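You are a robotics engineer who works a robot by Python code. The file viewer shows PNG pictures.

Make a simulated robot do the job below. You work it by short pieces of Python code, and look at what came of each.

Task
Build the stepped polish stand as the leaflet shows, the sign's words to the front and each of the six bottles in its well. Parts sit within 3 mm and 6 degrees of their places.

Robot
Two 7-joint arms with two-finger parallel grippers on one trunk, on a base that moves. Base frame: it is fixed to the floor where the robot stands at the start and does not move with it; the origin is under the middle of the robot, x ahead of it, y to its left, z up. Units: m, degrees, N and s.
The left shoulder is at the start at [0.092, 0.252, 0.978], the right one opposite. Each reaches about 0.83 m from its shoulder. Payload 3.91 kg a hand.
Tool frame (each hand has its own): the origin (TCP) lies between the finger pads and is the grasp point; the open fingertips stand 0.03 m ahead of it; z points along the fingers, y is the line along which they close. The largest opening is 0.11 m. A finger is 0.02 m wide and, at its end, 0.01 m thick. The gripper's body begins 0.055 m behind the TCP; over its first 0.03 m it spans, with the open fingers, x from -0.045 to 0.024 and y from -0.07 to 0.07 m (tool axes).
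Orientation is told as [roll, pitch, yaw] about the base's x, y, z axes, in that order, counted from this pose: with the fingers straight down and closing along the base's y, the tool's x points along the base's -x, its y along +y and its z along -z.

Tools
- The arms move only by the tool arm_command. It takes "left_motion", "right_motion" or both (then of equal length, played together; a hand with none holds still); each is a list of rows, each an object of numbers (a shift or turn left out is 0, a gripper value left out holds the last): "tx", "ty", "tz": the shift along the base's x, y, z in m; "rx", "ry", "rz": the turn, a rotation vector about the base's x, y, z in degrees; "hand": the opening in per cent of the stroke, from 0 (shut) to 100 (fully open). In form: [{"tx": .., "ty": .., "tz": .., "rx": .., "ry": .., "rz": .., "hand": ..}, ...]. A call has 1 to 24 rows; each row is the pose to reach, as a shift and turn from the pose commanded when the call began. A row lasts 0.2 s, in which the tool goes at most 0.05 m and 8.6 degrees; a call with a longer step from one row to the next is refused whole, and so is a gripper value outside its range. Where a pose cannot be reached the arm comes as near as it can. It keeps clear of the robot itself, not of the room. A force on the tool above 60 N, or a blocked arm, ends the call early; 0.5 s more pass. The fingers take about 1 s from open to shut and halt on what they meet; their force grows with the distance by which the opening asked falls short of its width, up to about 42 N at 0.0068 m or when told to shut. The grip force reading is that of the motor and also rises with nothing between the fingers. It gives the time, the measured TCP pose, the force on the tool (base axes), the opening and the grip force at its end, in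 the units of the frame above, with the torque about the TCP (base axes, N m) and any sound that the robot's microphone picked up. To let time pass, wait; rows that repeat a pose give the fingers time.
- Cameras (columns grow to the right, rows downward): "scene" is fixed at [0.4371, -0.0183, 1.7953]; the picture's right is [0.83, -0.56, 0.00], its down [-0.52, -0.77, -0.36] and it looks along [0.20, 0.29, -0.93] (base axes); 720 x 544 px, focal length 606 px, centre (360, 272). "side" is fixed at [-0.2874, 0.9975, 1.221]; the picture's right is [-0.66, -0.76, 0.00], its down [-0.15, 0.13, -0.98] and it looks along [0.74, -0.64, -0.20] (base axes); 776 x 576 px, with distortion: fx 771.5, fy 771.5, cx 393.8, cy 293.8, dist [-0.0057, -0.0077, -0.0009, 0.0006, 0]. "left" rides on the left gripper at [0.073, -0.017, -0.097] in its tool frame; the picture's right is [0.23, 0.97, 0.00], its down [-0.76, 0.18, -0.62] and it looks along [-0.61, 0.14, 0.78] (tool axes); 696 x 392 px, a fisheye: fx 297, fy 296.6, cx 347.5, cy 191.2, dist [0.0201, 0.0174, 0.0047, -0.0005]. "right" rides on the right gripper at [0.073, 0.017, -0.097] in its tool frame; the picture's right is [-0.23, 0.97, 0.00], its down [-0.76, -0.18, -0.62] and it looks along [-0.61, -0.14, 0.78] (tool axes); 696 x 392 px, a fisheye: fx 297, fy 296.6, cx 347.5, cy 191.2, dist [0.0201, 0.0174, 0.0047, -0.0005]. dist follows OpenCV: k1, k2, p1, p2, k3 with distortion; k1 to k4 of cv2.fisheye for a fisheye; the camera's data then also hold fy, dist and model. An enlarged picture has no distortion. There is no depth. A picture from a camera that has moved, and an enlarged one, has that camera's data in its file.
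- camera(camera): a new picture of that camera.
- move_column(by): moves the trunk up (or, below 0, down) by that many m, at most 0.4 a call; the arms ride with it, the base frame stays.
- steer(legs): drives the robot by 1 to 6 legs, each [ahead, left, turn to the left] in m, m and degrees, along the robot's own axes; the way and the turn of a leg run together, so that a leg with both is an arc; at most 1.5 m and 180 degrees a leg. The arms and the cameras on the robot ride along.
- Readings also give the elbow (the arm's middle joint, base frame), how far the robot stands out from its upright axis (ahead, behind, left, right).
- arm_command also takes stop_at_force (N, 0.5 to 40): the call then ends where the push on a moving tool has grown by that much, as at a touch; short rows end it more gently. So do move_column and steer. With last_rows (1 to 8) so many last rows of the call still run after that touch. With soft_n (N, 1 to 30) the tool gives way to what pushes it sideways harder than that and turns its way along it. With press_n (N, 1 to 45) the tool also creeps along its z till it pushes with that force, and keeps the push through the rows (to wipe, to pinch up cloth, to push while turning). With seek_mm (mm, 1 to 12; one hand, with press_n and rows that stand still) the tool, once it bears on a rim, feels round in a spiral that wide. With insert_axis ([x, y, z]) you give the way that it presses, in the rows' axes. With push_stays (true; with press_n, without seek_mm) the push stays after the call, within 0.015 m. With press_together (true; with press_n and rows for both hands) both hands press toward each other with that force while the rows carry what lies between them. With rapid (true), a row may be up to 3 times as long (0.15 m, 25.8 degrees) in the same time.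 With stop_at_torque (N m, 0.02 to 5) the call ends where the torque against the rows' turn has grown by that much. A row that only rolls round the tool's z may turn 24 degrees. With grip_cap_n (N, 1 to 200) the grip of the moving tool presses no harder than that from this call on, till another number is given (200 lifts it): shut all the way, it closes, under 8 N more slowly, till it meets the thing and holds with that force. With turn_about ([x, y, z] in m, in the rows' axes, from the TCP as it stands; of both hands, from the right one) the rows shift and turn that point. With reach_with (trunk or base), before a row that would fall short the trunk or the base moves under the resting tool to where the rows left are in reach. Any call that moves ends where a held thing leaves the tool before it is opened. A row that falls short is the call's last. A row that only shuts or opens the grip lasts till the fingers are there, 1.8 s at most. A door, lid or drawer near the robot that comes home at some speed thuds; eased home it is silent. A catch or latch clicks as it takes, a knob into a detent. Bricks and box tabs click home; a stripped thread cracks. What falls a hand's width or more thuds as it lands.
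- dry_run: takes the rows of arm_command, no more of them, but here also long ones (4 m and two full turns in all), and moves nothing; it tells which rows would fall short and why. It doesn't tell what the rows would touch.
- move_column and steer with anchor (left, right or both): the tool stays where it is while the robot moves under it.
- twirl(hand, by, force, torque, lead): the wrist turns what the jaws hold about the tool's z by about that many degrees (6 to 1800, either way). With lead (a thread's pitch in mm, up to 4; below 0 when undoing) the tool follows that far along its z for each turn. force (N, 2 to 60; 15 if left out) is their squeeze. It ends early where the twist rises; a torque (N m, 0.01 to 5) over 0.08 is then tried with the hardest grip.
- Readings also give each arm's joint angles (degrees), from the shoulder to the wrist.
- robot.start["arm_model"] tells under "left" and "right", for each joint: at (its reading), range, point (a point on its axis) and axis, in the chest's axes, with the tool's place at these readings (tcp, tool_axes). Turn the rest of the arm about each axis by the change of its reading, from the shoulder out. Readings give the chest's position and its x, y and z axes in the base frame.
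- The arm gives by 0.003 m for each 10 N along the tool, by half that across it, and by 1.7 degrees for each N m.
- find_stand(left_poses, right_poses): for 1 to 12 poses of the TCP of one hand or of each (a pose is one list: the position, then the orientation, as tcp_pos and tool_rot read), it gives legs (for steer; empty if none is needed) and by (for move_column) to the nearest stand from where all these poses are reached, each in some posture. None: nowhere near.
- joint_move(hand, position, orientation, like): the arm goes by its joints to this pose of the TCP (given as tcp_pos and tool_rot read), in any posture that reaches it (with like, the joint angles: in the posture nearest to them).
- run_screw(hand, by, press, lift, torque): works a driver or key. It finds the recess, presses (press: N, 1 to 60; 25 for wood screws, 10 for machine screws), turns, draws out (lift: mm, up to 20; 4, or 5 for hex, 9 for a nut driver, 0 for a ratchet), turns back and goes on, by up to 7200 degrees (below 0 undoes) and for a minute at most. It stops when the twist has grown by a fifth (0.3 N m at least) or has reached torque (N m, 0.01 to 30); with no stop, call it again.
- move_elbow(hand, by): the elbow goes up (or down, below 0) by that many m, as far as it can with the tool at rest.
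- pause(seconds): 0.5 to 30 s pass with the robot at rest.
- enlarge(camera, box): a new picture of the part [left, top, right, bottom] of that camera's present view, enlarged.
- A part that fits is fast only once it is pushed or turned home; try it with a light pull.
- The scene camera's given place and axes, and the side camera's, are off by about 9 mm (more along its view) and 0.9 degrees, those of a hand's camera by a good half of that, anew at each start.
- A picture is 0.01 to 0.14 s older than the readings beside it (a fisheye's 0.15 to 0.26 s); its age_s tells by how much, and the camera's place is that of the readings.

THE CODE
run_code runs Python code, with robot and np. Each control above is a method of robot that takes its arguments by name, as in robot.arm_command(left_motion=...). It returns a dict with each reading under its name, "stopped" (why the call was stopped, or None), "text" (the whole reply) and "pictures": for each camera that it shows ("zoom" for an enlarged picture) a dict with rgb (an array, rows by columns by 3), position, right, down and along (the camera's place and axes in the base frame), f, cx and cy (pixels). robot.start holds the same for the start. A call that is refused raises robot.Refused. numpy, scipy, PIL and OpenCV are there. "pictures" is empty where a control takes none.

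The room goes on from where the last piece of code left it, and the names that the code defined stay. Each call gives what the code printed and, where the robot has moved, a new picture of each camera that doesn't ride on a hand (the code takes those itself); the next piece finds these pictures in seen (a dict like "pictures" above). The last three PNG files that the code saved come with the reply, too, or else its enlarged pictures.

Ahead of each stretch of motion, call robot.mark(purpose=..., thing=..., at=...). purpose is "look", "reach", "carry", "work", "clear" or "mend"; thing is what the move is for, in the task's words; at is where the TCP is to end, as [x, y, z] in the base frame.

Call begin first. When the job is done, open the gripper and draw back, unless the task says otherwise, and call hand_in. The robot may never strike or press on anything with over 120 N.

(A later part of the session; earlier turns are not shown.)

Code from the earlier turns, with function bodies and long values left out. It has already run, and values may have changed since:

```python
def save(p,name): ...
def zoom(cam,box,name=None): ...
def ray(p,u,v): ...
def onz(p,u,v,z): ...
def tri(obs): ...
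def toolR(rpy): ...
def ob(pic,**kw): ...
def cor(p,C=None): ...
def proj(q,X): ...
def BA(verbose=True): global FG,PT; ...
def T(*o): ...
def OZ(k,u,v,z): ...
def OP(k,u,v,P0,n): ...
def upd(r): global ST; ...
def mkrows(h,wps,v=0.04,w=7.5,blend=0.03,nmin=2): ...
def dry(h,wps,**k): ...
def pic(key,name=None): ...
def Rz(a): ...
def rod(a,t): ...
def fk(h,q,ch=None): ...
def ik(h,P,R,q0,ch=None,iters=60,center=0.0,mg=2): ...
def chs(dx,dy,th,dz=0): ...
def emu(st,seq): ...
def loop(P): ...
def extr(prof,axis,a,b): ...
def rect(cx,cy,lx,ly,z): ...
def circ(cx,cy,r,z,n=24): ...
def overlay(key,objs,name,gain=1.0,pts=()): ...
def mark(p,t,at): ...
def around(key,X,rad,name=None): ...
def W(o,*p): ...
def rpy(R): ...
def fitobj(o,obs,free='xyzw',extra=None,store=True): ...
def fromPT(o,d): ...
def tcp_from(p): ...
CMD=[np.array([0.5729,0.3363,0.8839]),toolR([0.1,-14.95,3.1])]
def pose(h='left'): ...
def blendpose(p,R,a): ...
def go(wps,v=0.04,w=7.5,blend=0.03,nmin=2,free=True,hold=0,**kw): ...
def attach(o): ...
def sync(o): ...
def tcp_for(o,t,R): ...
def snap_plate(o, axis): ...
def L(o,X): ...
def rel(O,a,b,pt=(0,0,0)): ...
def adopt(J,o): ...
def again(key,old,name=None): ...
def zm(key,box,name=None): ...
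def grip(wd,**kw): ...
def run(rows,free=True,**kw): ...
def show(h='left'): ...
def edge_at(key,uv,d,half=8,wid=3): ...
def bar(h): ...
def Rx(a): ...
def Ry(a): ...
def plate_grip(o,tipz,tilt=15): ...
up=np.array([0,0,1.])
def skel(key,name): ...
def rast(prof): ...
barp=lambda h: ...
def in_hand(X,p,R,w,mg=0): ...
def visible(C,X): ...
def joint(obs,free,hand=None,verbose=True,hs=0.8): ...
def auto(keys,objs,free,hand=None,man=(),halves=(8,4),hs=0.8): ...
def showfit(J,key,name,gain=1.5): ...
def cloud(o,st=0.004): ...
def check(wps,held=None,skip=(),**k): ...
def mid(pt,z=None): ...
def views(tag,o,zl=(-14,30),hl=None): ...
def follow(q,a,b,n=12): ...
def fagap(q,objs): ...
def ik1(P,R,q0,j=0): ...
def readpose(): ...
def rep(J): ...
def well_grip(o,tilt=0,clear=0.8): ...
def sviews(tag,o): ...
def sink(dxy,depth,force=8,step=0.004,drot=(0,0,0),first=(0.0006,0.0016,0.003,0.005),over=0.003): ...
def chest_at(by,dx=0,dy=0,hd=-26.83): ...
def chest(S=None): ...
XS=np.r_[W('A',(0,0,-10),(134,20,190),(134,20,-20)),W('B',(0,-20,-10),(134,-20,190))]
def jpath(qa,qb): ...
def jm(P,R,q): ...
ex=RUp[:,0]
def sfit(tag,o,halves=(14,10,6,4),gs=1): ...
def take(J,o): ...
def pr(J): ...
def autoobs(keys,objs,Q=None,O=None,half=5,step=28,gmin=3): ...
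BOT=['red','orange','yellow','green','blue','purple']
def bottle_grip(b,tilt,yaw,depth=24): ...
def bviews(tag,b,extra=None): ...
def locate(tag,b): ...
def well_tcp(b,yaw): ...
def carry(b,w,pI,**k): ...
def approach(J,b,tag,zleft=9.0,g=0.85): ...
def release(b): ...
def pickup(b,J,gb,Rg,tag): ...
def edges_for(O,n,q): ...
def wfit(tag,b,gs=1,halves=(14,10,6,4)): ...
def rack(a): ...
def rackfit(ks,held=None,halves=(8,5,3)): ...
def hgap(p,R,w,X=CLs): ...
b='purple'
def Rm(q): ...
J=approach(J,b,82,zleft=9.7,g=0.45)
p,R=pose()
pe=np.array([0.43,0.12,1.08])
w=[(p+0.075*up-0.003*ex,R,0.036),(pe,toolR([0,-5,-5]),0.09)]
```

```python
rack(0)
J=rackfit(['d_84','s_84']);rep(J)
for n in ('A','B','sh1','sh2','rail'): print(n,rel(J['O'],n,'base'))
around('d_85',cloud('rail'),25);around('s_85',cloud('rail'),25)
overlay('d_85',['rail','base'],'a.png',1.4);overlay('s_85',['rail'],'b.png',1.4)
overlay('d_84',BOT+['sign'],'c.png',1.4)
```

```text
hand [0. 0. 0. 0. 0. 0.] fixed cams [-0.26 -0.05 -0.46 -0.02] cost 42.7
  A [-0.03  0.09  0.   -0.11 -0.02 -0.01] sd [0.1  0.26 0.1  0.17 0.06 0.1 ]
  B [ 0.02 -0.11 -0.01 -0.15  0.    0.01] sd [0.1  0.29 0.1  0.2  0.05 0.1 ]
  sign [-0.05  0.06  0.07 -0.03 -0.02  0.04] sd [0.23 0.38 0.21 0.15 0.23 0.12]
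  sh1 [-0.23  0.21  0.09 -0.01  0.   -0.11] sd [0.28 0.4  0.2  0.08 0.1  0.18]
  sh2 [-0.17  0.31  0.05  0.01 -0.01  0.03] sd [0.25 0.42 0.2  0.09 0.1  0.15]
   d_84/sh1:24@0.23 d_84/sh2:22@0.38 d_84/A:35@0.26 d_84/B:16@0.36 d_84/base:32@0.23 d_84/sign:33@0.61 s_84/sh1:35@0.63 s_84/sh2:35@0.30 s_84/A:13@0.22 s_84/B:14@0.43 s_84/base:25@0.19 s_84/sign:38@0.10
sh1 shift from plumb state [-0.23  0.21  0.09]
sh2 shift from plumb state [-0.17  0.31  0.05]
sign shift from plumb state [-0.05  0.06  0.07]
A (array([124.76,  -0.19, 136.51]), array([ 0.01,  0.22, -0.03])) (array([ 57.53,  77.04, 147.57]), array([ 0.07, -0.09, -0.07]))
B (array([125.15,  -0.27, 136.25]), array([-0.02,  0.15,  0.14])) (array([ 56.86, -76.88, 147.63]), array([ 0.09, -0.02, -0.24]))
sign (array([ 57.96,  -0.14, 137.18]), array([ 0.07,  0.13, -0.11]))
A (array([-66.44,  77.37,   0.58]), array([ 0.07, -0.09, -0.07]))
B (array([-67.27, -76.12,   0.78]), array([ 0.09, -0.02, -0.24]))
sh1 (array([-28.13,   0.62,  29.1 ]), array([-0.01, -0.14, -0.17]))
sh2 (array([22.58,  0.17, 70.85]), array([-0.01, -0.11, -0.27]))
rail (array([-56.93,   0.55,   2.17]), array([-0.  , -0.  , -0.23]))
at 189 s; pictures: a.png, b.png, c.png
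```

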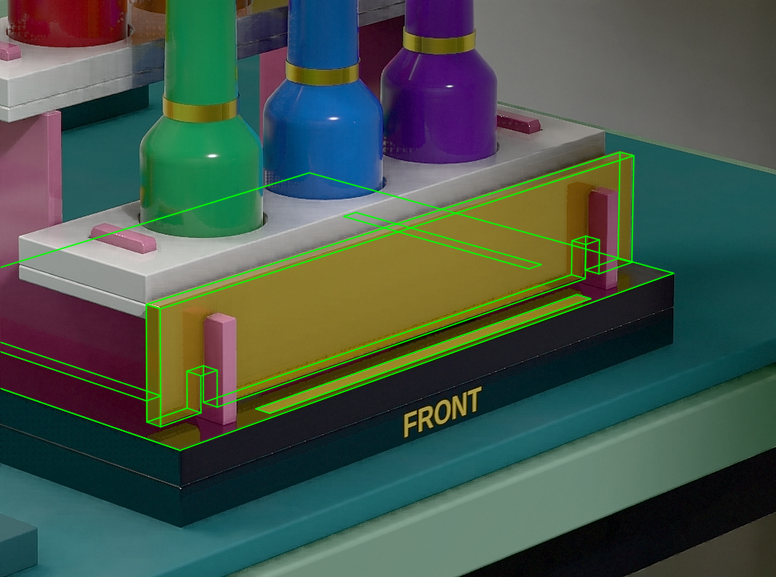

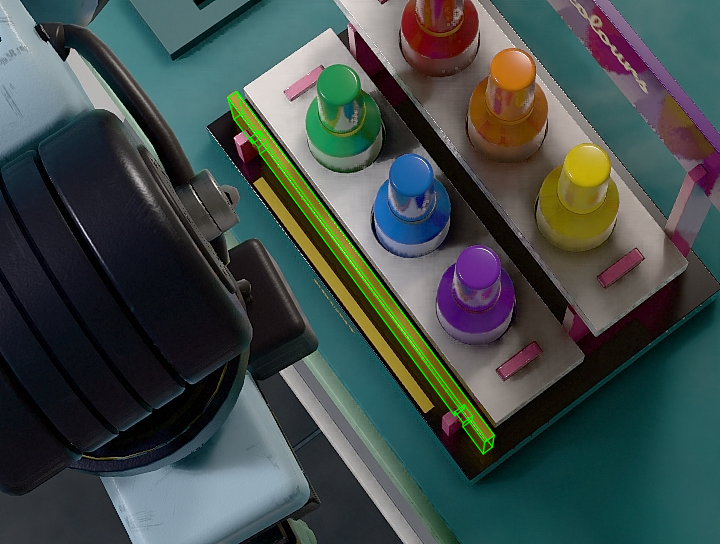

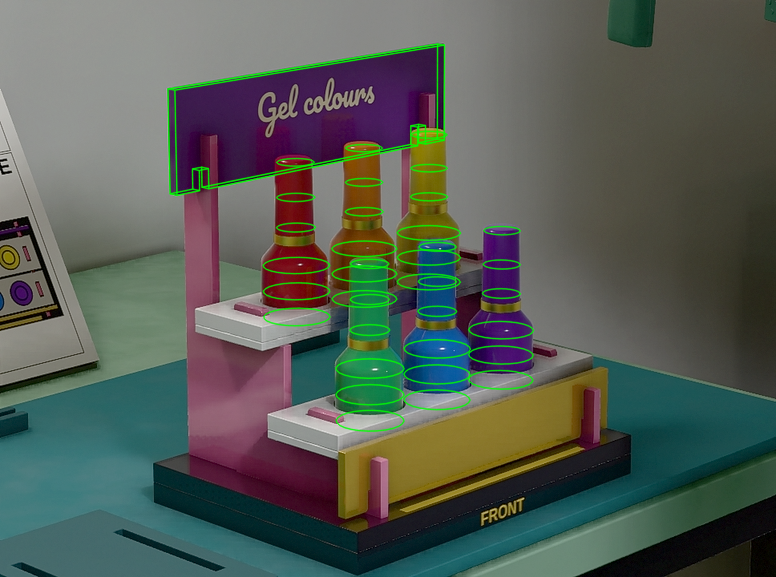

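Request:
hand_in()

```text
Handed in.
```

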